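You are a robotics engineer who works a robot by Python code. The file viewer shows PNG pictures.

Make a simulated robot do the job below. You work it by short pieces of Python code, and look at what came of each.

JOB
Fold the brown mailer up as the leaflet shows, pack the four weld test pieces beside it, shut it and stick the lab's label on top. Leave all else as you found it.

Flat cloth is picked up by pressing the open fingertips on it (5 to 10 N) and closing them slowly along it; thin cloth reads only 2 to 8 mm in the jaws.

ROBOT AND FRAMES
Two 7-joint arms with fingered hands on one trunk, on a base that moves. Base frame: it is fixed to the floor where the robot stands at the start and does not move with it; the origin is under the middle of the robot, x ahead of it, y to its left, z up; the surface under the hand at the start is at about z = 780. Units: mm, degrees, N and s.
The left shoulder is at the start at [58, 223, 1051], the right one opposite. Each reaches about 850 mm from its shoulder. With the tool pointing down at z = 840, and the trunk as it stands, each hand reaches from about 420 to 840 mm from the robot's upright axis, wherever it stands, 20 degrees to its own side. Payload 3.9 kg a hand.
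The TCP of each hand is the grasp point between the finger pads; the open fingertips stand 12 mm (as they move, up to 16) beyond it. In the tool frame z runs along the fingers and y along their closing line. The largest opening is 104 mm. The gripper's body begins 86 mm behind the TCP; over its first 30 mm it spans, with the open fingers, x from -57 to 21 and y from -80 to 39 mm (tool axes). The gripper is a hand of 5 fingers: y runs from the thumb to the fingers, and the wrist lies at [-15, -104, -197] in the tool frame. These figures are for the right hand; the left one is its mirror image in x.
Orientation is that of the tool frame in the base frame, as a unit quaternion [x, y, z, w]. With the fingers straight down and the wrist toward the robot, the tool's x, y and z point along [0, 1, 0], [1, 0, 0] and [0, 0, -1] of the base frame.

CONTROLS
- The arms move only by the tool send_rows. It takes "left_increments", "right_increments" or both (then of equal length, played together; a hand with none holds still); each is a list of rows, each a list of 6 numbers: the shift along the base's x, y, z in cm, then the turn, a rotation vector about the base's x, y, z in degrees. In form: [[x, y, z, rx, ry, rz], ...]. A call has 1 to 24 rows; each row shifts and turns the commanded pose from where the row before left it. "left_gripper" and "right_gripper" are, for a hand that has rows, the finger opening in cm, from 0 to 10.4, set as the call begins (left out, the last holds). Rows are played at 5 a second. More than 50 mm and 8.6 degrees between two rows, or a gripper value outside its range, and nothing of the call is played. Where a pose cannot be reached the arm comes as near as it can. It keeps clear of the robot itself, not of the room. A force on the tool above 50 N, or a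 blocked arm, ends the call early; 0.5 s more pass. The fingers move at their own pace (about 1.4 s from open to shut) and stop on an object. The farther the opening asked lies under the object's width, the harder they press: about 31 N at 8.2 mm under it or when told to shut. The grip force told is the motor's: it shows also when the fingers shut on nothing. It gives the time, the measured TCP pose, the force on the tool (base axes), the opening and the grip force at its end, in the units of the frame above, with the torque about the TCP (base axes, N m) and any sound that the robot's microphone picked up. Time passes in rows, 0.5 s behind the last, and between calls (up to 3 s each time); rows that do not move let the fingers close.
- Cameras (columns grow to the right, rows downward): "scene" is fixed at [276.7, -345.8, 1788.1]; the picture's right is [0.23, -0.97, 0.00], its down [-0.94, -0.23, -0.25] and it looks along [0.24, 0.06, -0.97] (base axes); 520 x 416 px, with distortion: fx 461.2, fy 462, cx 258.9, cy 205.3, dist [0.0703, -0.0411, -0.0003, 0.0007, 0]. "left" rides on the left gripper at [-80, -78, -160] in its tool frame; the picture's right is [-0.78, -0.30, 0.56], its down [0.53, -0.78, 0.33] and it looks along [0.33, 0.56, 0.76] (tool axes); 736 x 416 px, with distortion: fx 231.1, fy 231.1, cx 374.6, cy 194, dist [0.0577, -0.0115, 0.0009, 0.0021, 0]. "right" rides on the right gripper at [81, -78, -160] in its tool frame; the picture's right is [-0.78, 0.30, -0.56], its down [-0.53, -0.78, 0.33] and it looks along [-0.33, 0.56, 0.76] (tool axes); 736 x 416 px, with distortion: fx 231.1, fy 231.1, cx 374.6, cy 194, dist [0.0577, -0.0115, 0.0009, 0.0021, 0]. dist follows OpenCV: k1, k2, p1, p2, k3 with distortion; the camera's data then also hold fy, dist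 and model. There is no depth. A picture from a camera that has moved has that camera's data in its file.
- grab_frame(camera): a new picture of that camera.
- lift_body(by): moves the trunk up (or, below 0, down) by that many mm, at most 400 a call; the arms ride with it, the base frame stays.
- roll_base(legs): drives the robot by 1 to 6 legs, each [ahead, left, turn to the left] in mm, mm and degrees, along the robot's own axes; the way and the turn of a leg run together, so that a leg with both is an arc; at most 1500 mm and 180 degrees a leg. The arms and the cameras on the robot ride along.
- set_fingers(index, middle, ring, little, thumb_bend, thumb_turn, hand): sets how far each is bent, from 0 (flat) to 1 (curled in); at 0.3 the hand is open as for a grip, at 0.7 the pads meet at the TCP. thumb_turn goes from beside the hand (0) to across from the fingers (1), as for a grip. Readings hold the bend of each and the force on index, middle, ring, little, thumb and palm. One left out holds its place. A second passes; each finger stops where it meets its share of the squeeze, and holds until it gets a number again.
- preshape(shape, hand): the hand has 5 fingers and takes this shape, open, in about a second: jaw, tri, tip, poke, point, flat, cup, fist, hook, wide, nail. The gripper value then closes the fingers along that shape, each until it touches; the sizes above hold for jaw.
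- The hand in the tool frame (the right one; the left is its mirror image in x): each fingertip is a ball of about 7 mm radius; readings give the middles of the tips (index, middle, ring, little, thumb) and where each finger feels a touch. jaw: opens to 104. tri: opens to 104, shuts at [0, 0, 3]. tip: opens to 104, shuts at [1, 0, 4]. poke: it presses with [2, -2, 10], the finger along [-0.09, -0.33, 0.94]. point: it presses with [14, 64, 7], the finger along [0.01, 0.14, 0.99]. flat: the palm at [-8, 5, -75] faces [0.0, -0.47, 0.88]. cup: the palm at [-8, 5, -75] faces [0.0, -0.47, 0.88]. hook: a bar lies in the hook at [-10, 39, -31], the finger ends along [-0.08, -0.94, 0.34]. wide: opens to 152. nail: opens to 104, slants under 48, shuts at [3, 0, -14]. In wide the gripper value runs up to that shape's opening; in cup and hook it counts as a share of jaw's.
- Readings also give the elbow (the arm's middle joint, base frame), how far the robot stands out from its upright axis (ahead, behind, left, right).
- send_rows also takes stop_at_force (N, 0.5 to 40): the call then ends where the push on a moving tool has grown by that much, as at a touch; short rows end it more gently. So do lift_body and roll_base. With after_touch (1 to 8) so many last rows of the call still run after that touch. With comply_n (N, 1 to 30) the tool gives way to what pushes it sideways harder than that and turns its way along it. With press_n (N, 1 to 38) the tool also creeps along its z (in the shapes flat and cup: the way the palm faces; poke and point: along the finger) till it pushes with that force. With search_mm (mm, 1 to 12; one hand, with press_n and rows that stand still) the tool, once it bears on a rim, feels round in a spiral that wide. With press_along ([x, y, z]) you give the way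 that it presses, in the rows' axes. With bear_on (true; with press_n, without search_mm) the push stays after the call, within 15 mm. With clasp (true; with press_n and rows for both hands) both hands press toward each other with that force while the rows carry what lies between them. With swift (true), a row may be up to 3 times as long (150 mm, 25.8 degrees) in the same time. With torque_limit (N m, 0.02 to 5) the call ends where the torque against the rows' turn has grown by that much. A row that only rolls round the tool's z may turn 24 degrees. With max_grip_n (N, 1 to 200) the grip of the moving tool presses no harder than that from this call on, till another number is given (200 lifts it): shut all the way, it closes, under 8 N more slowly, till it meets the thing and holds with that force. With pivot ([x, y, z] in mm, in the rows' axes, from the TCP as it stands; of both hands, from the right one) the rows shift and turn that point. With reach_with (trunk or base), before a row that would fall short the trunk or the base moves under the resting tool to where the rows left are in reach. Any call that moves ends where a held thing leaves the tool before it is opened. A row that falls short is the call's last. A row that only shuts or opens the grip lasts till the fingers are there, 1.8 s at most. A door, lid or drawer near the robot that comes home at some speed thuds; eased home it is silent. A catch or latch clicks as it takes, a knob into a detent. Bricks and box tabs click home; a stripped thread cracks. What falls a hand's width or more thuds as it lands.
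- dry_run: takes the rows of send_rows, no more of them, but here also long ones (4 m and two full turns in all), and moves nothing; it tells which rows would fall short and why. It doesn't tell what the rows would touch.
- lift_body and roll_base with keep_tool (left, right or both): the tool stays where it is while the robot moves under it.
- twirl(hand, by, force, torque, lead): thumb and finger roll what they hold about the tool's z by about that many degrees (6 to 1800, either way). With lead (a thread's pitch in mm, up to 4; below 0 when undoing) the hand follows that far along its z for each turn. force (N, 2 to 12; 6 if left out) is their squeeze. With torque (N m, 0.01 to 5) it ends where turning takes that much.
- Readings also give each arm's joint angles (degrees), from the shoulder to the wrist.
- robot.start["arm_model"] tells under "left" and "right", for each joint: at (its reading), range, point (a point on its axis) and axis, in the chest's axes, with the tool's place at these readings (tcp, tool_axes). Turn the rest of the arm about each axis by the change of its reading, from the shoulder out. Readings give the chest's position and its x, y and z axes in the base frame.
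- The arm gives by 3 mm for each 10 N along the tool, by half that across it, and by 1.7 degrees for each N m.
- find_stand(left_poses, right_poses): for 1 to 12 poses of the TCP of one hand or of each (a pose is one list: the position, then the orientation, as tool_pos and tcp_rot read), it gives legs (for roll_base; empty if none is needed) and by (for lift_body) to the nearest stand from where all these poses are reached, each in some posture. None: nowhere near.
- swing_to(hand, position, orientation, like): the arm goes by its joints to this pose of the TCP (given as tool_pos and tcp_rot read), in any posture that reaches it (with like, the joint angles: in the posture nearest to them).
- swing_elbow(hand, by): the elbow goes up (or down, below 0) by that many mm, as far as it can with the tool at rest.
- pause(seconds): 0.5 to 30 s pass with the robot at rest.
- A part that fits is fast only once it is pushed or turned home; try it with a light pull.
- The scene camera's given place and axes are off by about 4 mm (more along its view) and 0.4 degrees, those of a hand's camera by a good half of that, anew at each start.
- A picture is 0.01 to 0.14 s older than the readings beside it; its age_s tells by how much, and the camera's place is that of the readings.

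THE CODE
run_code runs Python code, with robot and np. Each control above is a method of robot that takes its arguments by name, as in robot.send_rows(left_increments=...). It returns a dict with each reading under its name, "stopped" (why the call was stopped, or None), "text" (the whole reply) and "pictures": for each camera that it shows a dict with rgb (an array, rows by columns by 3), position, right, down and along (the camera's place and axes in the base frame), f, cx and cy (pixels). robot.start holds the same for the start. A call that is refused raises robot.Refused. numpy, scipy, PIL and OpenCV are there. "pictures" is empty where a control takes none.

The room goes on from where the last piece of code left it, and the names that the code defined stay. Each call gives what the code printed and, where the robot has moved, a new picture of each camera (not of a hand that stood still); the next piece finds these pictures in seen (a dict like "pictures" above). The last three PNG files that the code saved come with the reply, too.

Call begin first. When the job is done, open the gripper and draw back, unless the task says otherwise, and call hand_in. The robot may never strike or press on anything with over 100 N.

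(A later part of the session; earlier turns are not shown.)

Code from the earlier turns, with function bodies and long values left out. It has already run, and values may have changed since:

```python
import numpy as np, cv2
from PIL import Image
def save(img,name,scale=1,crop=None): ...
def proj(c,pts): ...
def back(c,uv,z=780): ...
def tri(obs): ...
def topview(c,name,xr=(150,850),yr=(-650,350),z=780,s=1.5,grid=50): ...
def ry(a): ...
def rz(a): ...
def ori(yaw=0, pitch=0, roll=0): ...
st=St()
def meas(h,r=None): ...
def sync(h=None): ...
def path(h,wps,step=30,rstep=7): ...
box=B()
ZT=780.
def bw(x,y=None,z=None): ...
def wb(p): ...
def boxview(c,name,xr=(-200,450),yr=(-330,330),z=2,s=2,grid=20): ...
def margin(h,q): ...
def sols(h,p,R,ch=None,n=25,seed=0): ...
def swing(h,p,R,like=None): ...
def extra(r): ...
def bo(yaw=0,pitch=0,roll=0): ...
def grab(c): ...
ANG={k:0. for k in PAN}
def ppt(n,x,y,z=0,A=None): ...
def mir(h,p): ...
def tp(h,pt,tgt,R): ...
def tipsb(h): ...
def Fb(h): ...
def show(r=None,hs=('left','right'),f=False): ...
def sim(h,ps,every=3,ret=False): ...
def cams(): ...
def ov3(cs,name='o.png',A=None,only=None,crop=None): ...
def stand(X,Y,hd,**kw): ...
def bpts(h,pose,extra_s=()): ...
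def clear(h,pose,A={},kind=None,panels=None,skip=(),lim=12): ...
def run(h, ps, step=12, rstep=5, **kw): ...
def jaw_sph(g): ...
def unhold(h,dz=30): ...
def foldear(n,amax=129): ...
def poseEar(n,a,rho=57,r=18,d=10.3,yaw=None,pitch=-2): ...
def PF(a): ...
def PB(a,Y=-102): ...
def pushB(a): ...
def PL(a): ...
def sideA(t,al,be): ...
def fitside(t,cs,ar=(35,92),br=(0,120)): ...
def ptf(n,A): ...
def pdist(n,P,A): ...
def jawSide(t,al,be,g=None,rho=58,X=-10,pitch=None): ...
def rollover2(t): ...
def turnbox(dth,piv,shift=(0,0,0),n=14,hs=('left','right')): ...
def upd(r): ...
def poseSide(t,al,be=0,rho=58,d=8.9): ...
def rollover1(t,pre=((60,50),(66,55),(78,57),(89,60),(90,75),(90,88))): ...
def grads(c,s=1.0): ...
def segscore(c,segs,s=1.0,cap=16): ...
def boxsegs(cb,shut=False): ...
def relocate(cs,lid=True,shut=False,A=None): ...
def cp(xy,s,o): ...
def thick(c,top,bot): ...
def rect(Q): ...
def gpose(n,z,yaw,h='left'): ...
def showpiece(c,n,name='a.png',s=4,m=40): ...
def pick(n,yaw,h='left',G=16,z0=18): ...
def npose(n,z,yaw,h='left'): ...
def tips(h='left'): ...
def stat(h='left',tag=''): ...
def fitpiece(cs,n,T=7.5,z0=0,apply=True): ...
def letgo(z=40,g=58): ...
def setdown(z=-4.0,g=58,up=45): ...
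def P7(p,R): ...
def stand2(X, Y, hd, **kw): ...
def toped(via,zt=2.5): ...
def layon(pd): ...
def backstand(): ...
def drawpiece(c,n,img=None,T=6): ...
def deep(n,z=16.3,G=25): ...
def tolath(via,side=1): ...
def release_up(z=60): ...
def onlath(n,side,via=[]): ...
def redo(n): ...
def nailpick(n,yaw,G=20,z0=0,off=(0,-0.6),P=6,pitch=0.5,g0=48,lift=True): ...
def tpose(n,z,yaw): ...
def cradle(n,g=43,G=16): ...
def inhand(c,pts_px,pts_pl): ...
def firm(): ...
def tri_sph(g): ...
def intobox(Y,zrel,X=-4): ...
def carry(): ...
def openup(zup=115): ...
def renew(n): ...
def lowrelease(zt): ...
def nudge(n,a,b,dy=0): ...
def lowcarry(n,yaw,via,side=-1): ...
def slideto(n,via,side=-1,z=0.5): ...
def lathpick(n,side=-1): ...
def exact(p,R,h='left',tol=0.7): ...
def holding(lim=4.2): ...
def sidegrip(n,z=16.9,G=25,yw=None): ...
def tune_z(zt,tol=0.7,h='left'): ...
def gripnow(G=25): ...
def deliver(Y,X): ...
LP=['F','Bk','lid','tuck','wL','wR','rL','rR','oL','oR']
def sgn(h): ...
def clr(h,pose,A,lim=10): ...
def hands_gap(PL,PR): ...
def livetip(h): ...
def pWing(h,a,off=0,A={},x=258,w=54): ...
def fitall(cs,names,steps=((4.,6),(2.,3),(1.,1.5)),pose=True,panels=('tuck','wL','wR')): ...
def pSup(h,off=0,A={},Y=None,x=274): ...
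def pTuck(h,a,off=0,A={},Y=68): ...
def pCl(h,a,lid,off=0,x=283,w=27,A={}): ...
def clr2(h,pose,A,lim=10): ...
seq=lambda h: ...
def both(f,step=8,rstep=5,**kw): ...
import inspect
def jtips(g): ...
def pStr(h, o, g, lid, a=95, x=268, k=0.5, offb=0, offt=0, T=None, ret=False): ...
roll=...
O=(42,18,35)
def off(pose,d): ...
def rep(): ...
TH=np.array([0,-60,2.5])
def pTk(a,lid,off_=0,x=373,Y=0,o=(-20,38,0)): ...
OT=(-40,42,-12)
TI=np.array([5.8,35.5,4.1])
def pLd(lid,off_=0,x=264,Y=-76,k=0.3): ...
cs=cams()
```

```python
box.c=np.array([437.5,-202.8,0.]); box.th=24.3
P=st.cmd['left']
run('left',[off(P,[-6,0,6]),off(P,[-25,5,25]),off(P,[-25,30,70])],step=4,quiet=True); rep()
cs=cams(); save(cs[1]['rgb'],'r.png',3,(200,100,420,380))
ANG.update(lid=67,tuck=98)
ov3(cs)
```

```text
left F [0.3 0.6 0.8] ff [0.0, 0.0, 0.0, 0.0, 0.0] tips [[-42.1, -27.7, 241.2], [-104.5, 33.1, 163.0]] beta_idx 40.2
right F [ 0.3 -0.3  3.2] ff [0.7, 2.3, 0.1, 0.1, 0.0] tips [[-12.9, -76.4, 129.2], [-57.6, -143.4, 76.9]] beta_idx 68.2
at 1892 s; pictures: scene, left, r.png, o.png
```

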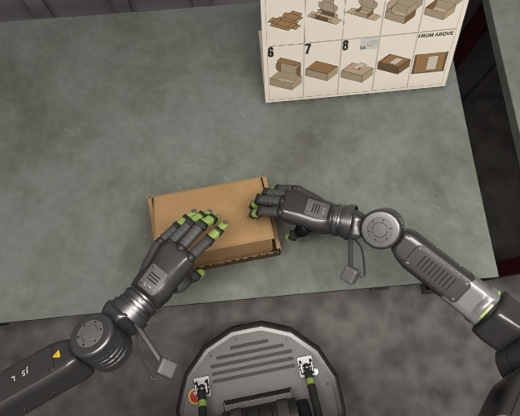

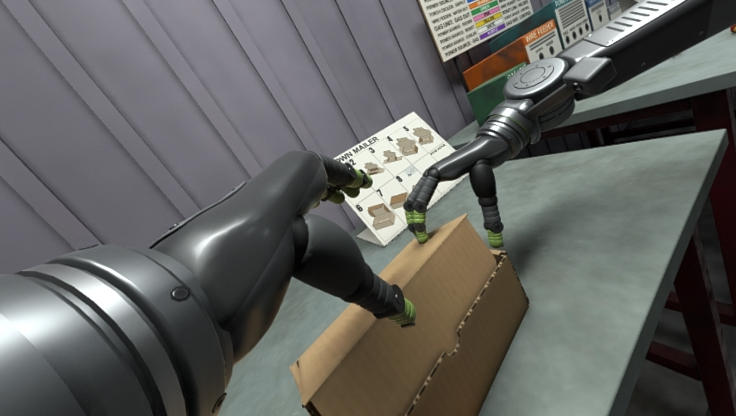

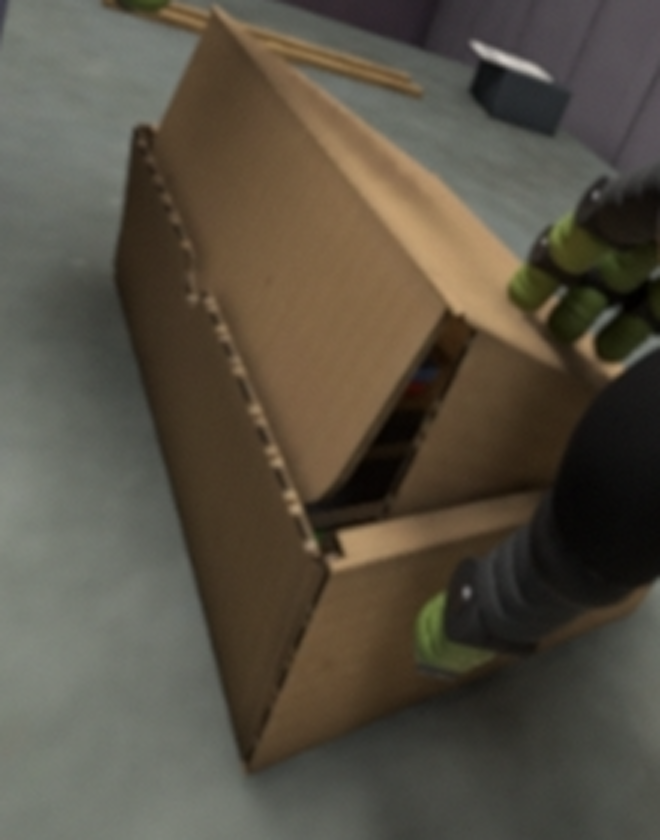

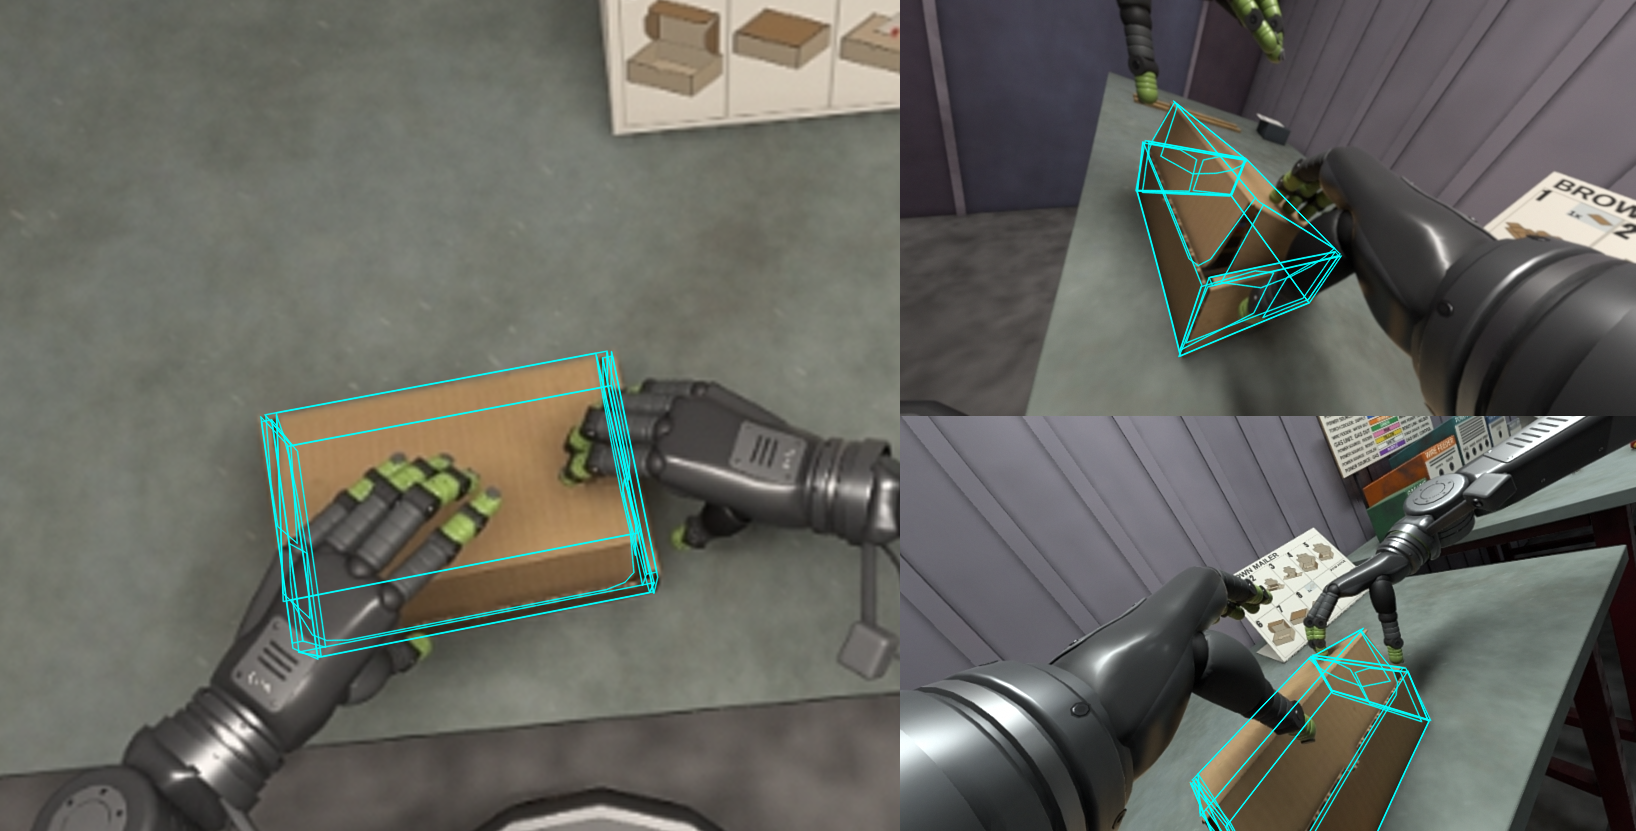

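```python
def pTl(lid,off_=0,x=298,Y=10,o=OT): return tp('left',TH,ppt('lid',x,Y,-9.5-off_,{'lid':lid}),bo(*o))
P=pTl(68,20)
print(np.round(wb(P[0]),1),np.round(wb(st.cmd['left'][0]),1),hands_gap(pTl(72),meas('right')))
run('left',[off(st.cmd['left'],[10,0,10]),P,pTl(68,3)],step=8,quiet=True); rep()
run('left',[pTl(73)],step=2,quiet=True); rep()
P=st.cmd['right']
run('right',[off(P,[0,-5,12]),off(P,[-30,-90,50])],step=10,quiet=True); rep()
for l in (79,85):
    run('left',[pTl(l)],step=2,quiet=True); rep()
show()
ANG.update(lid=84,tuck=89)
cs=cams(); ov3(cs)
```

```text
[ -0.  -17.2 206.2] [-71.    2.6 203.7] 36
left F [-0.8  0.1  0. ] ff [0.1, 0.1, 0.1, 0.1, 0.0] tips [[24.3, -49.9, 228.2], [-38.1, 10.9, 150.0]] beta_idx 24.4
right F [0.9 0.  2.9] ff [0.8, 2.2, 0.0, 0.1, 0.0] tips [[-12.8, -76.5, 129.0], [-57.5, -143.6, 76.7]] beta_idx 68.3
left F [ 1.2 -0.3  1.8] ff [0.0, 0.0, 0.1, 0.0, 2.4] tips [[18.4, -49.8, 212.7], [-44.3, 11.0, 134.7]] beta_idx 29.0
right F [ 0.   0.5 -0.5] ff [0.1, 0.0, 0.0, 0.1, 0.0] tips [[-12.4, -79.6, 127.5], [-55.9, -145.9, 76.6]] beta_idx 69.0
left F [-0.5  0.6  0.6] ff [0.0, 0.1, 0.0, 0.1, 0.7] tips [[17.9, -50.0, 212.4], [-47.4, 14.1, 133.5]] beta_idx 29.3
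right F [ 0.9 -0.1  0.7] ff [0.1, 0.1, 0.0, 0.1, 0.0] tips [[-42.5, -169.3, 178.8], [-86.1, -235.3, 127.5]] beta_idx 55.2
left F [ 0.3 -0.1  2. ] ff [0.0, 0.0, 0.0, 0.1, 1.9] tips [[12.4, -48.3, 201.0], [-50.2, 12.2, 123.1]] beta_idx 33.6
right F [-0.2 -0.1 -0.5] ff [0.0, 0.0, 0.0, 0.0, 0.1] tips [[-43.2, -170.3, 178.2], [-86.9, -236.3, 126.9]] beta_idx 55.5
left F [-0.4  0.1  1.5] ff [0.1, 0.1, 0.0, 0.1, 1.6] tips [[9.4, -50.8, 186.1], [-50.8, 7.2, 111.6]] beta_idx 38.5
right F [ 0.2  0.1 -0.7] ff [0.0, 0.0, 0.1, 0.0, 0.0] tips [[-43.5, -170.2, 178.3], [-87.1, -236.2, 127.0]] beta_idx 55.5
left B [-20.4 -17.3 149. ] Fb [-0.4  0.1  1.5] gap 92.7 ff [0.1, 0.1, 0.0, 0.1, 1.6, 0.0] J [39, 42, -70, 111, -10, -16, 70]
   touchB [None, None, None, None, [-54.2, 4.0, 103.0]]
right B [ -58.3 -197.3  161.3] Fb [ 0.2  0.1 -0.7] gap 79.5 ff [0.0, 0.0, 0.1, 0.0, 0.0, 0.0] J [18, 64, -34, 105, 130, -37, -60]
at 1904 s; pictures: scene, right, left, o.png
```

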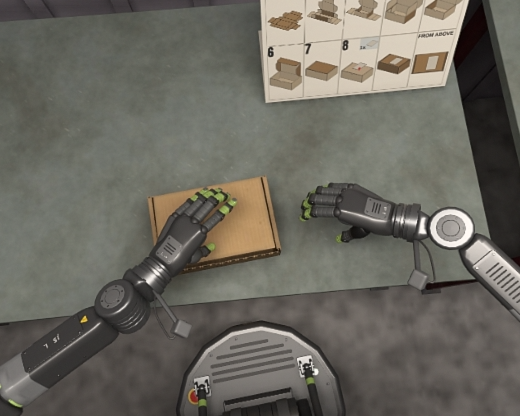

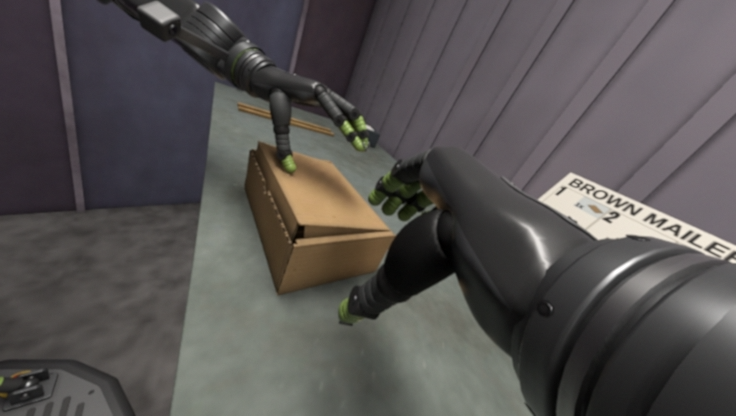

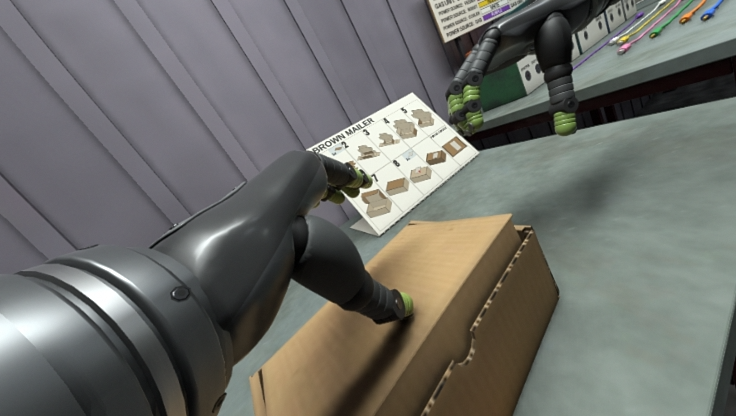

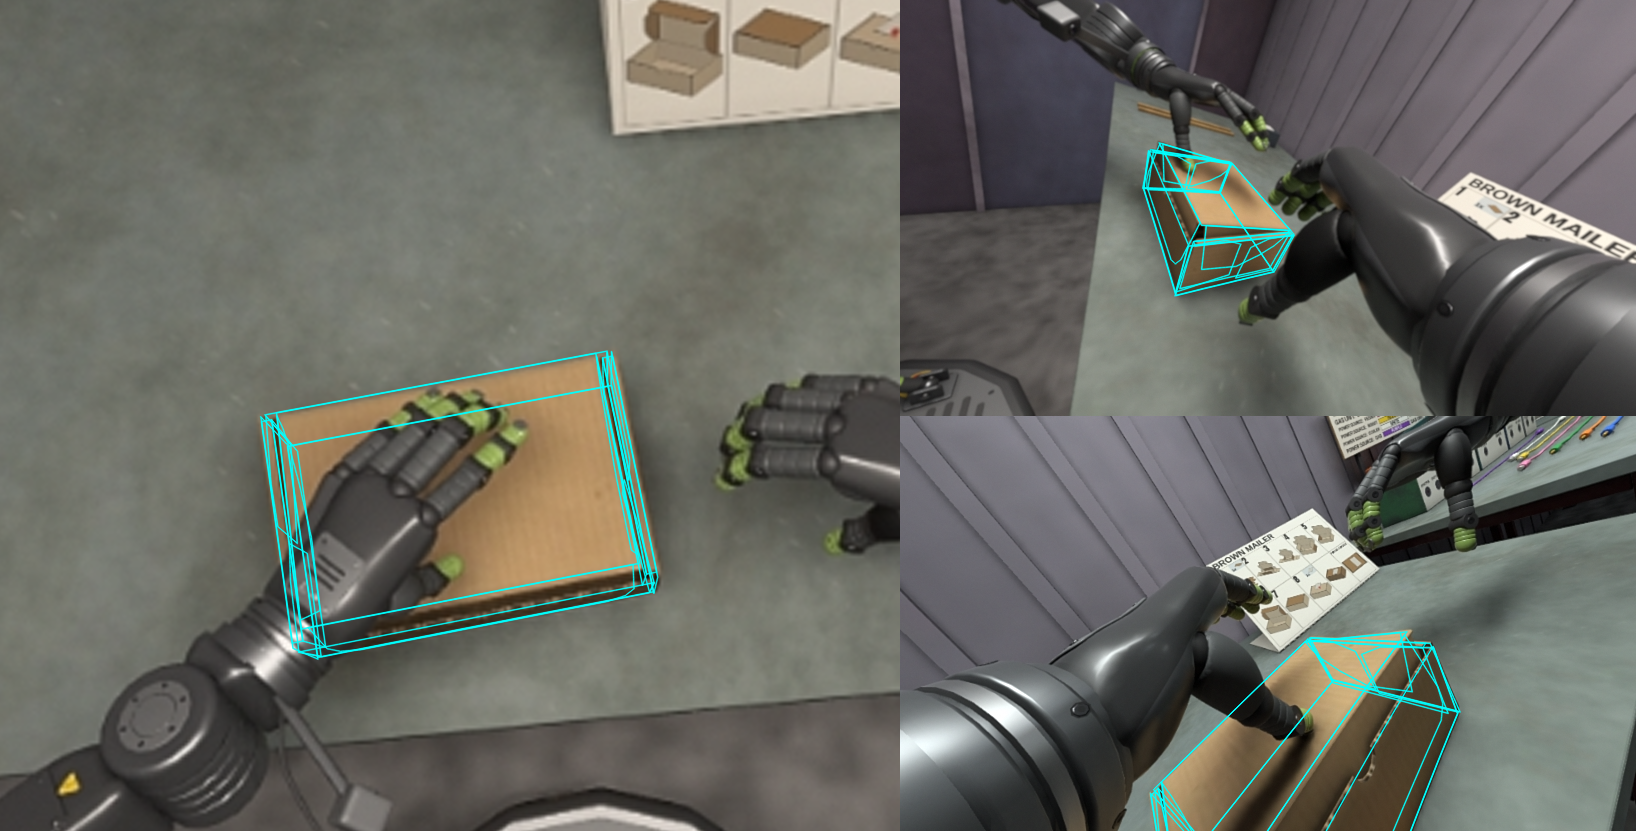

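```python
for l in (88,90.5,92.5,94,95.5):
    run('left',[pTl(l,x=300)],step=2,quiet=True); upd(robot.pause(seconds=0.5)); 
    f=st.r['left_finger forces'][4]; print(l,f,st.r['left_mean force'],tipsb('left')[4])
    if f>4.5: break
show()
ANG.update(lid=91.5,tuck=88)
cs=cams(); save(cs[1]['rgb'],'r.png',4,(220,110,420,320)); save(cs[2]['rgb'],'l.png',2,(240,160,600,416))
```

```text
88 1.0 [0.27, 0.29, 1.2] [-53.3   8.3 105.2]
90.5 1.3 [0.4, 0.98, 1.26] [-54.5   7.6  99.2]
92.5 1.6 [-0.01, 0.03, 1.6] [-53.9   8.3  94.4]
94 1.5 [0.09, -0.04, 1.97] [-54.    7.8  90.6]
95.5 5.8 [-1.37, 0.49, 5.83] [-55.3   9.4  89.3]
left B [-24.4 -13.5 124.8] Fb [-1.3  0.4  5.2] gap 92.9 ff [0.0, 0.0, 0.1, 0.0, 5.8, 0.0] J [35, 40, -68, 109, -13, -13, 70]
   touchB [None, None, None, None, [-50.7, 10.8, 78.5]]
right B [ -57.2 -196.6  161.9] Fb [-1.  -0.3  0.1] gap 79.5 ff [0.0, 0.0, 0.0, 0.0, 0.1, 0.0] J [18, 64, -34, 105, 130, -37, -60]
at 1914 s; pictures: scene, left, r.png, l.png
```

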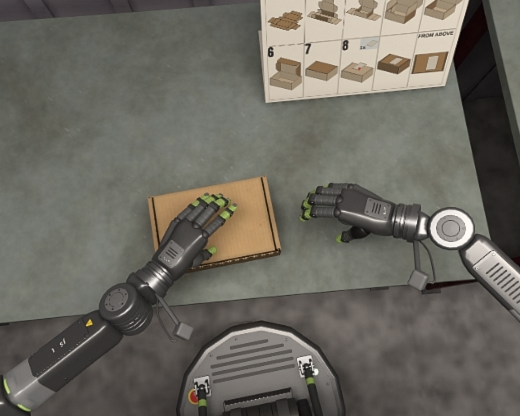

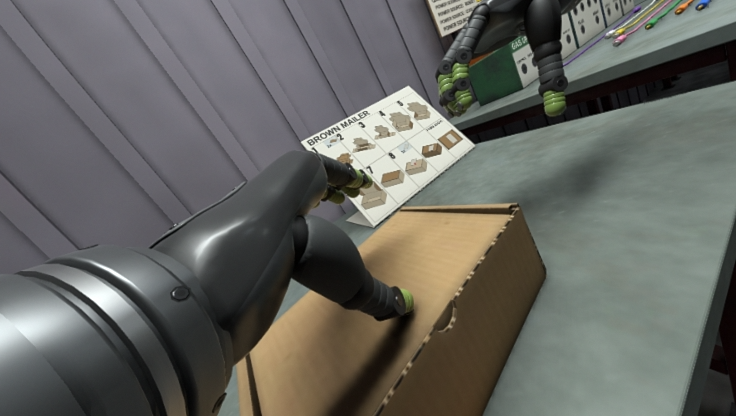

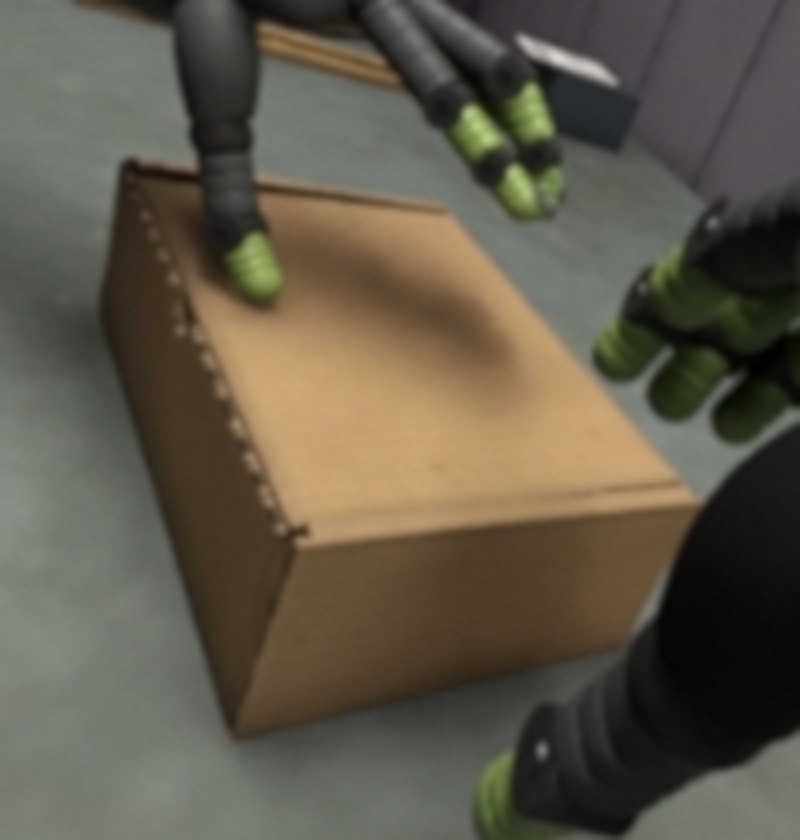

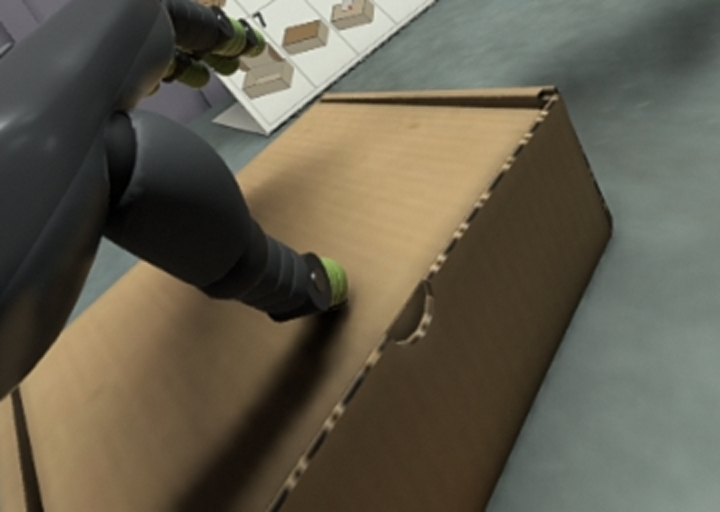

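```python
upd(robot.pause(seconds=8))
P=st.cmd['left']
run('left',[off(P,[0,0,8],),],step=1.5,quiet=True); print(st.r['left_finger forces'],tipsb('left')[4])
run('left',[off(P,[0,0,20],),],step=3,quiet=True); print(st.r['left_finger forces'],tipsb('left')[4])
run('left',[off(P,[-30,60,60],),],step=10,quiet=True)
upd(robot.pause(seconds=5))
cs=cams(); save(cs[1]['rgb'],'r.png',4,(220,110,420,320)); save(cs[2]['rgb'],'l.png',2,(240,160,600,416))
save(cs[0]['rgb'],'s.png',3,(240,0,480,120))
```

```text
[0.0, 0.1, 0.1, 0.1, 0.1, 0.0] [-56.8  11.7  92. ]
[0.0, 0.1, 0.0, 0.1, 0.0, 0.0] [-58.8  13.1 103.4]
at 1934 s; pictures: scene, left, r.png, l.png, s.png
```

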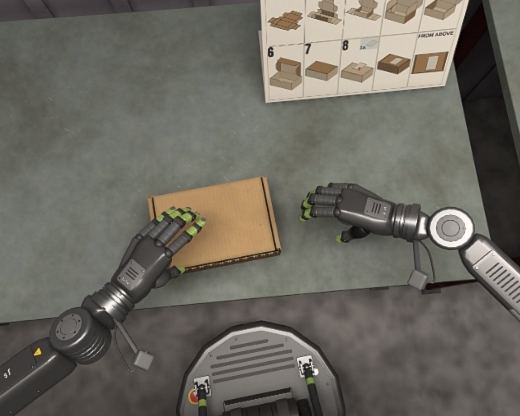

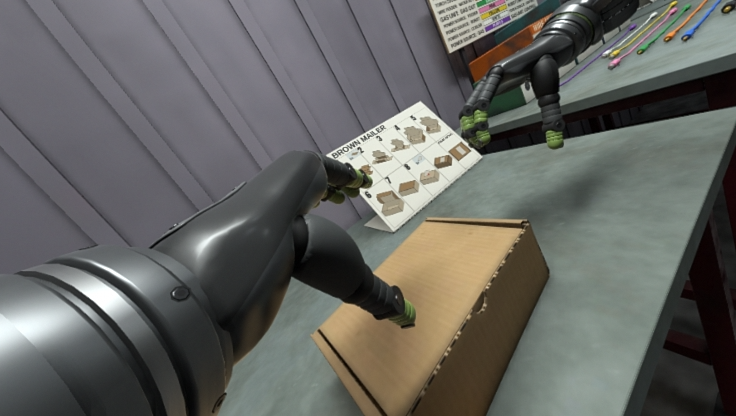

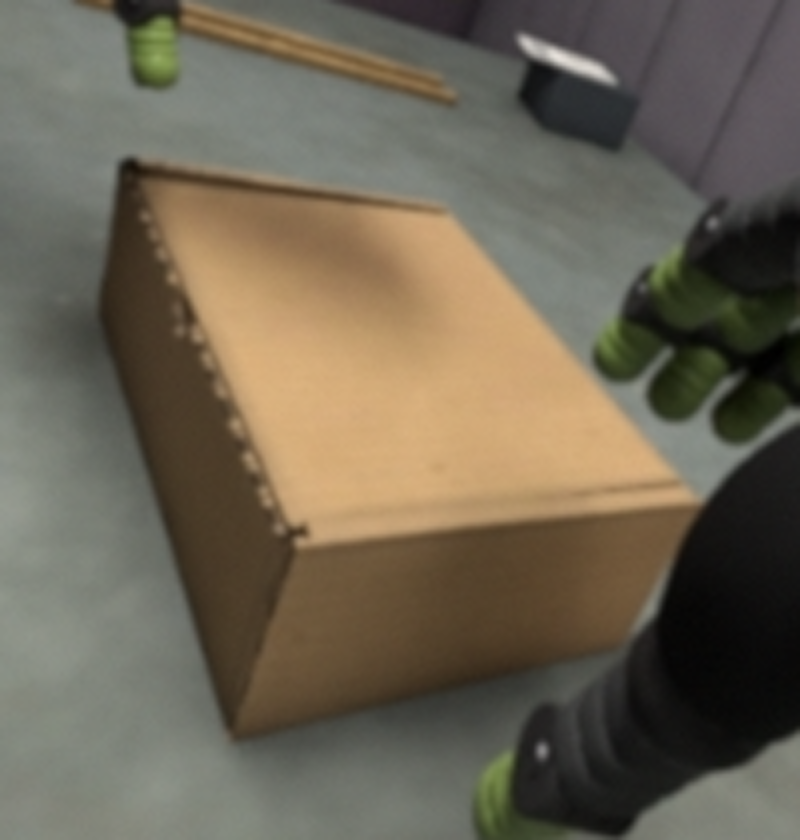

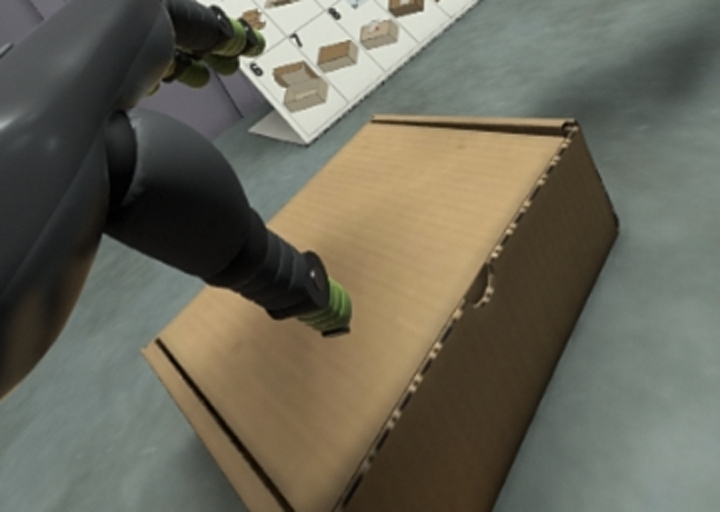

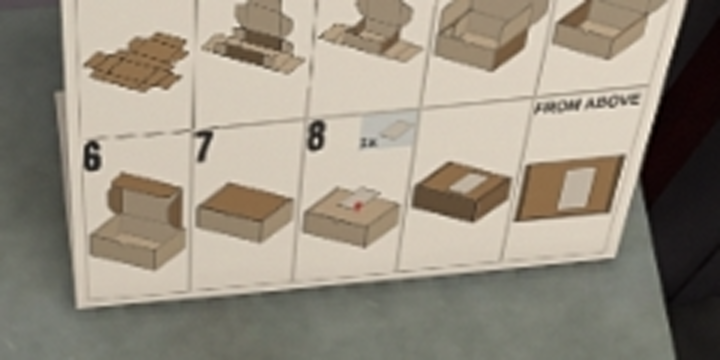

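```python
both(lambda h:[(bw([-60,sgn(h)*230,230]),bo(-sgn(h)*30,25,-sgn(h)*20))],step=20,rstep=6)
cs=cams()
ANG.update(lid=93,tuck=88,wL=90,wR=90)
fitall(cs,['lid'],panels=())
ov3(cs,only=['F','Bk','lid','oL','oR','rL','rR'])
img=cs[0]['rgb']
save(img,'s.png',8,(370,20,470,100))
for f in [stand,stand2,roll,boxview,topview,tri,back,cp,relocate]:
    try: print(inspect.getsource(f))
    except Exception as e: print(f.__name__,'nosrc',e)
print(st.r['robot x, y, heading'],st.r['stands out'],st.r['chest position'])
```

```text
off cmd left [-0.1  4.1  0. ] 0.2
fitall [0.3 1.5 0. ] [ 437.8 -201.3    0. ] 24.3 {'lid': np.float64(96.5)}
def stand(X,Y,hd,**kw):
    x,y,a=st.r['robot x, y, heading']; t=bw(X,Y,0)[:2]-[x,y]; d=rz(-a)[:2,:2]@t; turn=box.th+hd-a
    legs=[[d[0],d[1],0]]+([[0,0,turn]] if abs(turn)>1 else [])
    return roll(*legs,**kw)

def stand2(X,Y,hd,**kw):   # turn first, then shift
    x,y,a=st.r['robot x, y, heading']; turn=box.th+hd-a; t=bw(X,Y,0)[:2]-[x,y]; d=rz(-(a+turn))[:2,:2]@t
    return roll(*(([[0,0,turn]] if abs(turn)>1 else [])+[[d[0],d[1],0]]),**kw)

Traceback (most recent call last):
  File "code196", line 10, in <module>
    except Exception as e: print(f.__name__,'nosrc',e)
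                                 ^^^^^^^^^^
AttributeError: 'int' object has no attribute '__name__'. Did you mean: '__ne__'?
at 1937 s; pictures: scene, right, left, o.png, s.png
```

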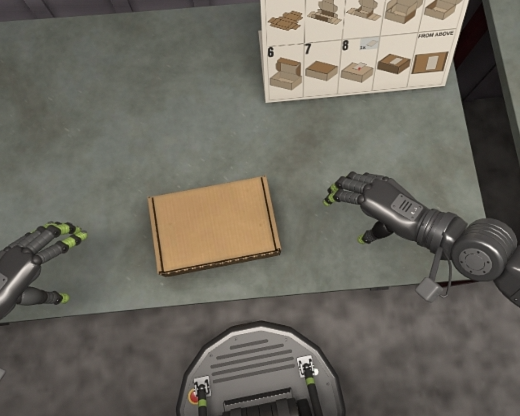

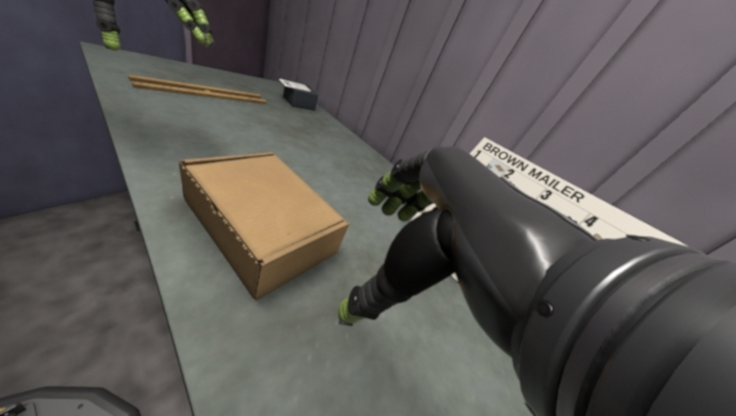

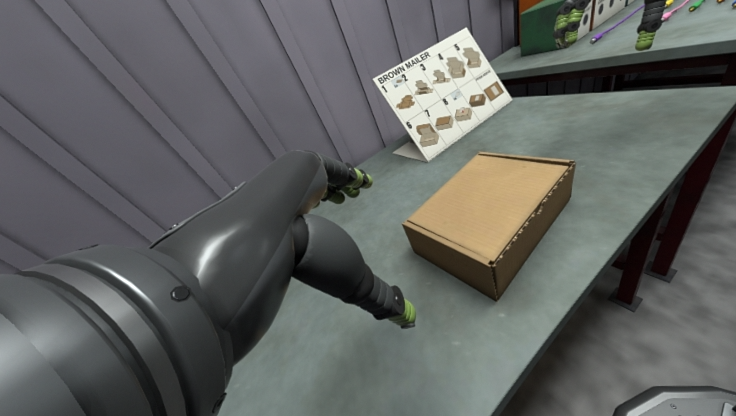

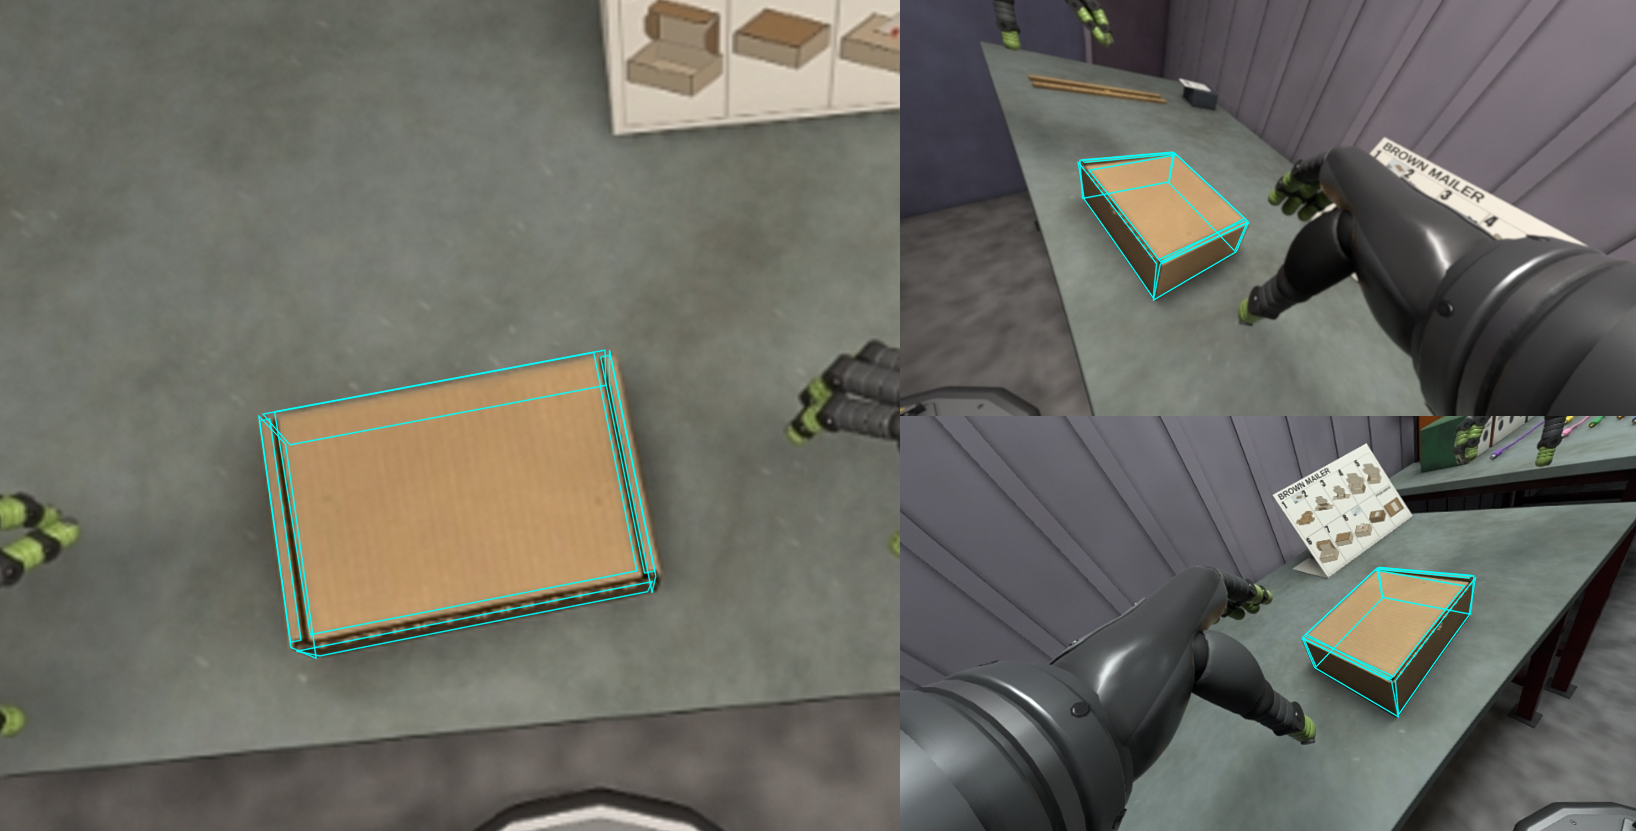

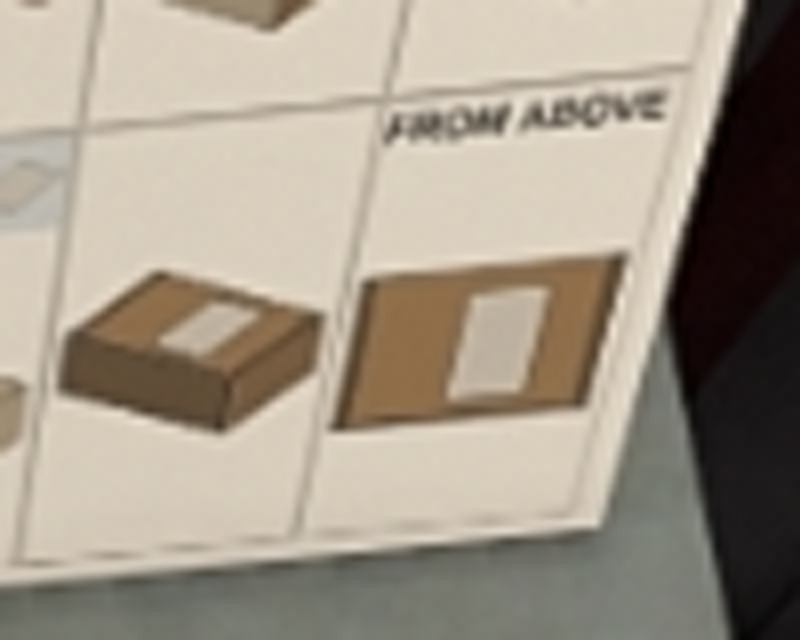

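```python
def roll(*legs,**kw):
    r=upd(robot.roll_base(legs=[[float(v) for v in l] for l in legs],**kw)); extra(r); sync(); show(r); print(r['robot x, y, heading']); return r
print(st.r['robot x, y, heading'],st.r['stands out'],st.r['chest position'])
# leaflet plane
c0,c2=cs[0],cs[2]
A_=back(c0,(266,102),ZT); B_=back(c0,(445,85.5),ZT)
print(A_,B_,wb(A_),wb(B_))
Tm=tri([(c0,(430,62.5)),(c2,(493,92))]); print(Tm)
```

```text
[13.7, -396.9, 23.9] [484.0, 345.0, 618.0, 617.0] [-11.5, -407.3, 1223.0]
[[ 762.28021323 -238.85847444  780.        ]] [[ 895.98074345 -639.22220654  780.        ]] [[ 280.19664521 -167.87175674    0.        ]] [[ 2.37087528e+02 -5.87762878e+02  1.13686838e-13]]
(array([ 915.0160916 , -583.03798344,  829.89128027]), [array([-0.2, -0.4]), array([ 0.3, -0. ])])
at 1937 s; pictures: none, as the robot has not moved
```

```python
def campose(h,cb,R): return (bw(cb)-R@mir(h,[81,-78,-160]),R)
PV=campose('right',(40,-490,215),bo(-28,12))
print(np.round(wb(PV[0])))
Pb,rr,nm=bpts('right',PV,jaw_sph(55)); print('maxX',(Pb[:,0]+rr).max(),'minz',(Pb[:,2]-rr).min(),'minY',(Pb[:,1]-rr).min())
ps=path('right',[(bw([-20,-420,200]),bo(0,15)),PV],25,7); sim('right',ps,every=5)
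```

```text
[  99. -613.   75.]
maxX 140.85381680940063 minz 56.52543083471504 minY -673.3413625860532
  r 0 [ 30  86 -45 122 100 -18  -6] err 0.0 0.0 elb [-427. -550.  417.] wr [-174. -396.  353.]
  r 5 [ 30  92 -46 120  51 -26  45] err 0.0 0.0 elb [-444. -552.  446.] wr [-180. -427.  365.]
  r 10 [ 31  83 -46 105  42 -35  51] err 0.0 0.0 elb [-420. -548.  406.] wr [-138. -468.  331.]
  r 15 [ 37  69 -47  79  42 -35  44] err 0.0 0.0 elb [-371. -525.  346.] wr [ -76. -524.  278.]
  r 18 [ 44  58 -48  57  44 -33  36] err 0.0 0.0 elb [-322. -496.  318.] wr [ -35. -559.  246.]
at 1937 s; pictures: none, as the robot has not moved
```

```python
run('right',[(bw([-20,-420,200]),bo(0,15)),PV],step=25,rstep=6)
cr=[grab('right') for i in range(4)]
c=dict(cr[0]); c['rgb']=np.mean([k['rgb'] for k in cr],0).astype(np.uint8)
# rectify on the leaflet's plane
A_=A_.ravel(); B_=B_.ravel(); Tp=Tm[0]
e1=(B_-A_)/np.linalg.norm(B_-A_); v=Tp-A_; e2=v-(v@e1)*e1; e2/=np.linalg.norm(e2)
def rect(c,u0=170,u1=430,v0=0,v1=130,s=5):
    U,V=np.meshgrid(np.arange(u0,u1,1/s),np.arange(v1,v0,-1/s)); uv=proj(c,A_+U.reshape(-1,1)*e1+V.reshape(-1,1)*e2).astype(np.float32)
    return cv2.remap(c['rgb'],uv[:,0].reshape(U.shape),uv[:,1].reshape(U.shape),cv2.INTER_CUBIC)
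sc=[grab('scene') for i in range(4)]; cS=dict(sc[0]); cS['rgb']=np.mean([k['rgb'] for k in sc],0).astype(np.uint8)
RR=rect(c); RS=rect(cS)
Image.fromarray(np.vstack([RR,RS])).save('r.png')
```

```text
right B [  98.2 -614.4   74.9] Fb [-0.6 -0.1 -0.5] gap 79.5 ff [0.0, 0.0, 0.0, 0.0, 0.0, 0.1] J [43, 59, -49, 57, 44, -32, 37]
at 1941 s; pictures: scene, right, r.png
```

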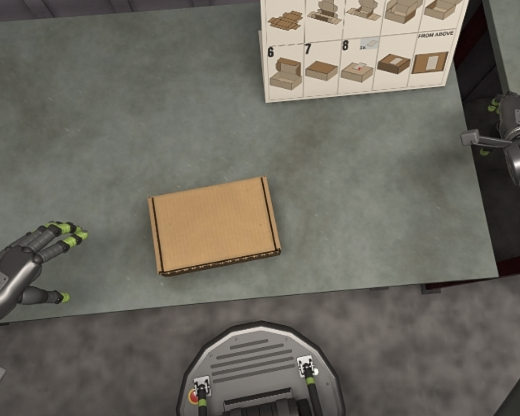

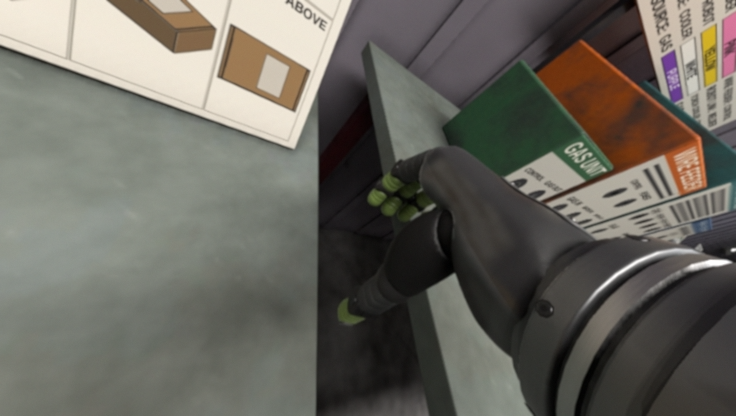

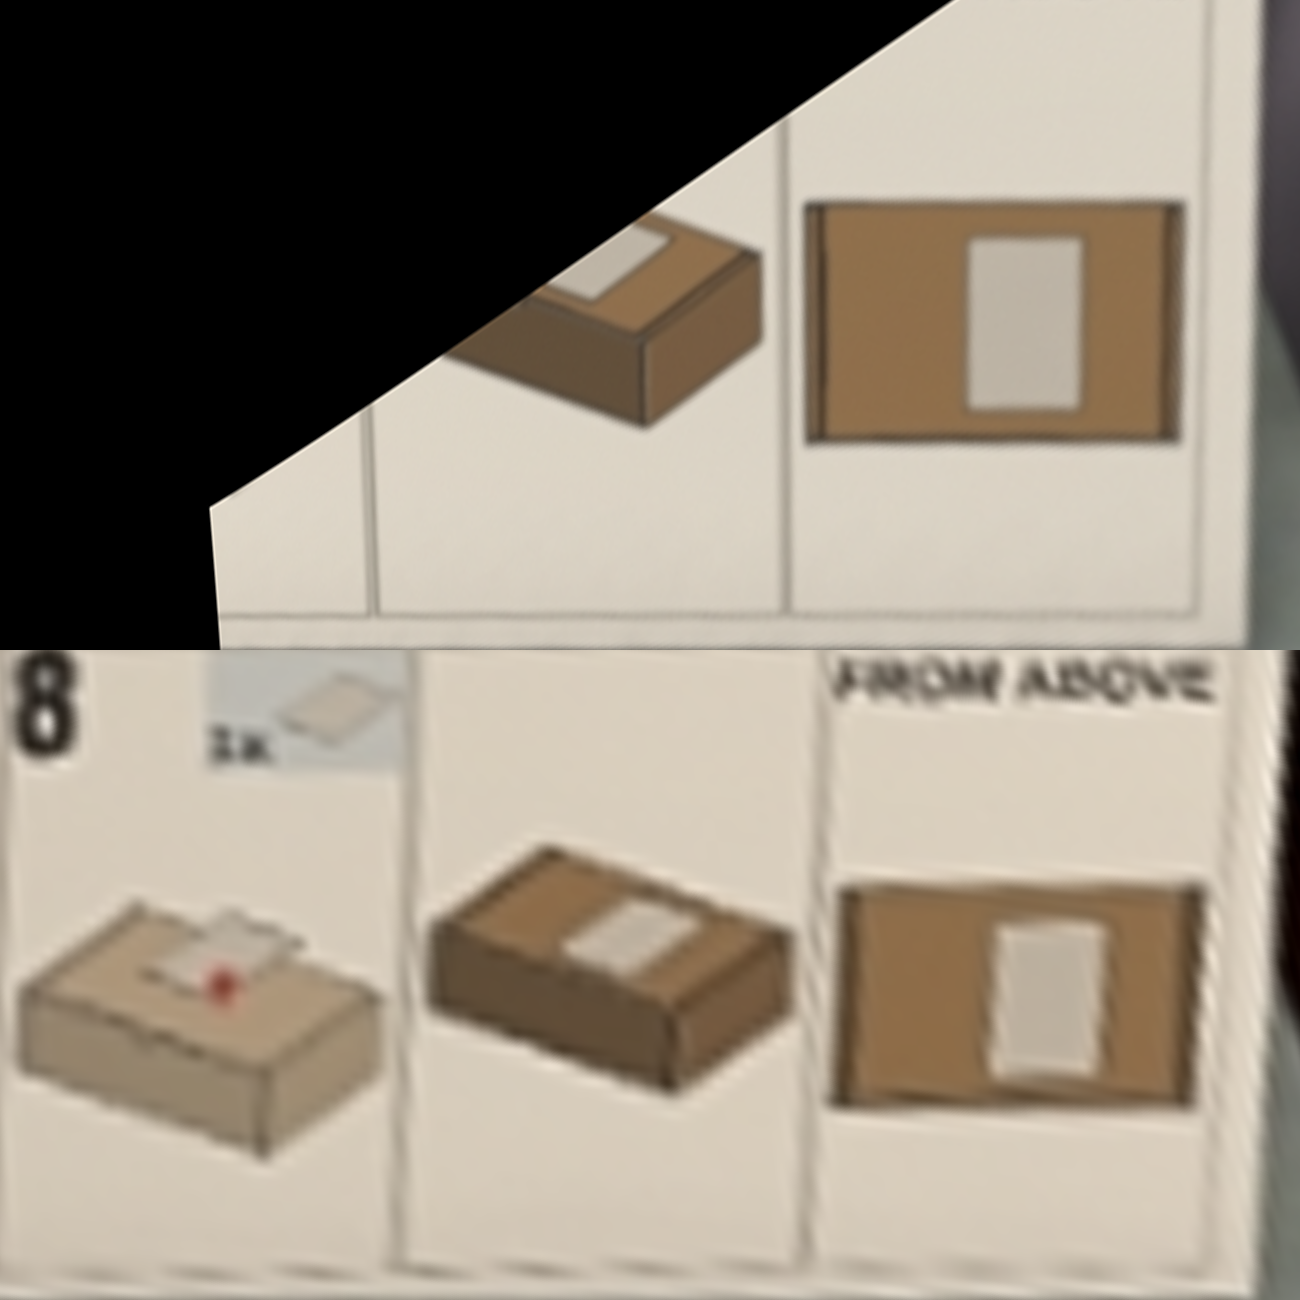

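```python
BOXC,BOXTH=np.array([437.8,-202.4,0.]),24.3
run('right',[(bw([20,-520,160]),bo(-15,15)),(bw([-20,-420,200]),bo(0,15)),(bw([-40,-250,210]),bo(10,30,10))],step=30,rstep=7)
run('left',[(bw([-30,230,210]),bo(-10,35,-10))],step=30,rstep=7)
box.c=np.array([422.3,-203.5,0.]); box.th=16.7
print(wb(np.array([13.7,-396.9,ZT])))
stand2(-450,480,0)
print(st.r['stands out'])
```

```text
right B [ -40.2 -251.9  208.6] Fb [0.3 0.7 0.3] gap 79.5 ff [0.1, 0.0, 0.0, 0.0, 0.0, 0.1] J [26, 81, -50, 133, 2, -32, 85]
DRY: left hand would fall short: row 2, 3, 4, 5 (row 2: joint 3, 7 at its end (1 is at the shoulder); short by 7.0 mm and 6.0 degrees; another posture of the arm reaches the last pose; with reach_with the robot looks for a place from which the rows are in reach)
left fingertips at the last pose, as now bent (base frame): [[364.0, 5.0, 1021.0], [363.0, 21.0, 1019.0], [358.0, 38.0, 1019.0], [343.0, 53.0, 1031.0], [269.0, -13.0, 953.0]]
Traceback (most recent call last):
  File "code200", line 3, in <module>
    run('left',[(bw([-30,230,210]),bo(-10,35,-10))],step=30,rstep=7)
    ~~~^^^^^^^^^^^^^^^^^^^^^^^^^^^^^^^^^^^^^^^^^^^^^^^^^^^^^^^^^^^^^
  File "code43", line 6, in run
    r=play(L=ps if h=='left' else None,Rr=ps if h=='right' else None,soft=True,**kw)
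  File "code21", line 13, in play
    if check and not chk(L,Rr): raise Halt('dry run failed')
                                ^^^^^^^^^^^^^^^^^^^^^^^^^^^^
Halt: dry run failed
at 1946 s; pictures: scene, right
```

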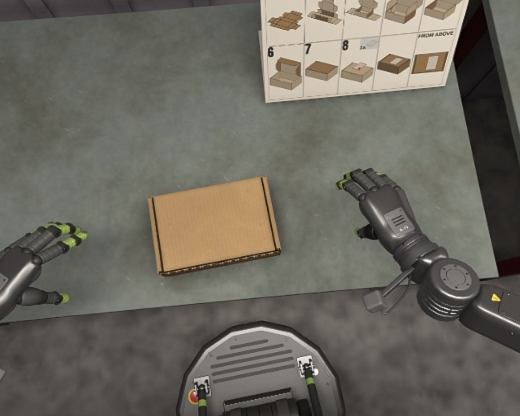

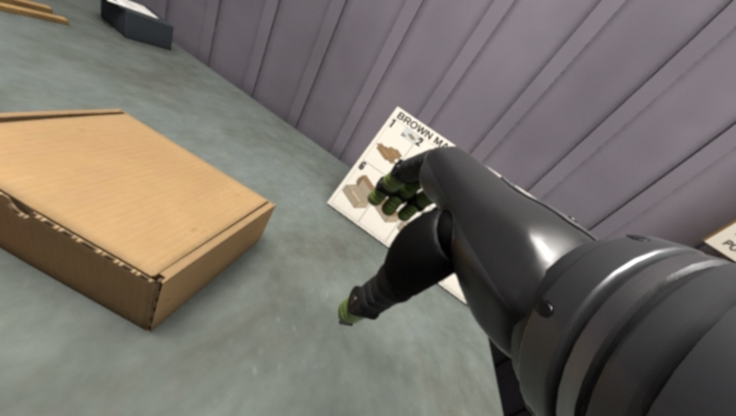

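```python
show()
Pn=(bw([30,230,200]),bo(-10,35,-5))
for q,pts in sols('left',*Pn,n=40): print(np.round(q).astype(int),np.round(wb(pts[3])),round(margin('left',q).min()))
```

```text
left B [-60.3 232.1 230.4] Fb [-0.8  0.4  0.2] gap 103.1 ff [0.1, 0.0, 0.0, 0.1, 0.1, 0.0] J [126, 83, -147, 121, -37, 11, 135]
right B [ -40.2 -251.9  208.6] Fb [0.3 0.7 0.3] gap 79.5 ff [0.1, 0.0, 0.0, 0.0, 0.0, 0.1] J [26, 81, -50, 133, 2, -32, 85]
[ 17  58 -31 123   8 -39  57] [-386.  495.  272.] 21
[  6  40 -11 123  22 -45  26] [-408.  429.  191.] 21
[  10   -7   20  123 -151   68  152] [-382.  191.  124.] 13
[-64 125  26 123 -26 -49 136] [-270.  486.  509.] 2
[  92   68 -121  123  162   42  -68] [-314.  519.  434.] 2
[   9   46  -16  123 -162   42 -144] [-403.  455.  216.] 2
at 1946 s; pictures: none, as the robot has not moved
```

```python
swing('left',bw([20,280,230]),bo(-10,35,-5),like=[25,70,-40,123,5,-30,65])
box.c=np.array([422.3,-203.5,0.]); box.th=16.7
print(wb(np.array([13.7,-396.9,ZT])))
stand2(-450,480,0)
print(st.r['stands out'])
```

```text
left B [ 18.8 280.2 230.3] Fb [ 0.3  0.6 -0.3] gap 103.1 ff [0.0, 0.0, 0.1, 0.0, 0.1, 0.0] J [20, 75, -35, 124, 9, -30, 71]
  J [19.6, 75.4, -34.8, 124.2, 8.7, -30.3, 71.1]
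[-446.94179593  -67.82736209    0.        ]
left B [ 35.5 773.2 229.1] Fb [ 0.   0.5 -0.2] gap 103.1 ff [0.0, 0.0, 0.0, 0.0, 0.0, 0.0] J [20, 75, -35, 124, 9, -30, 71]
right B [-20.8 241.4 208.4] Fb [-0.7  0.   0. ] gap 79.5 ff [0.1, 0.1, 0.1, 0.0, 0.0, 0.0] J [26, 81, -50, 133, 1, -32, 85]
[-148.1, 135.6, 16.6]
[550.0, 343.0, 613.0, 615.0]
at 1954 s; pictures: scene, right, left
```

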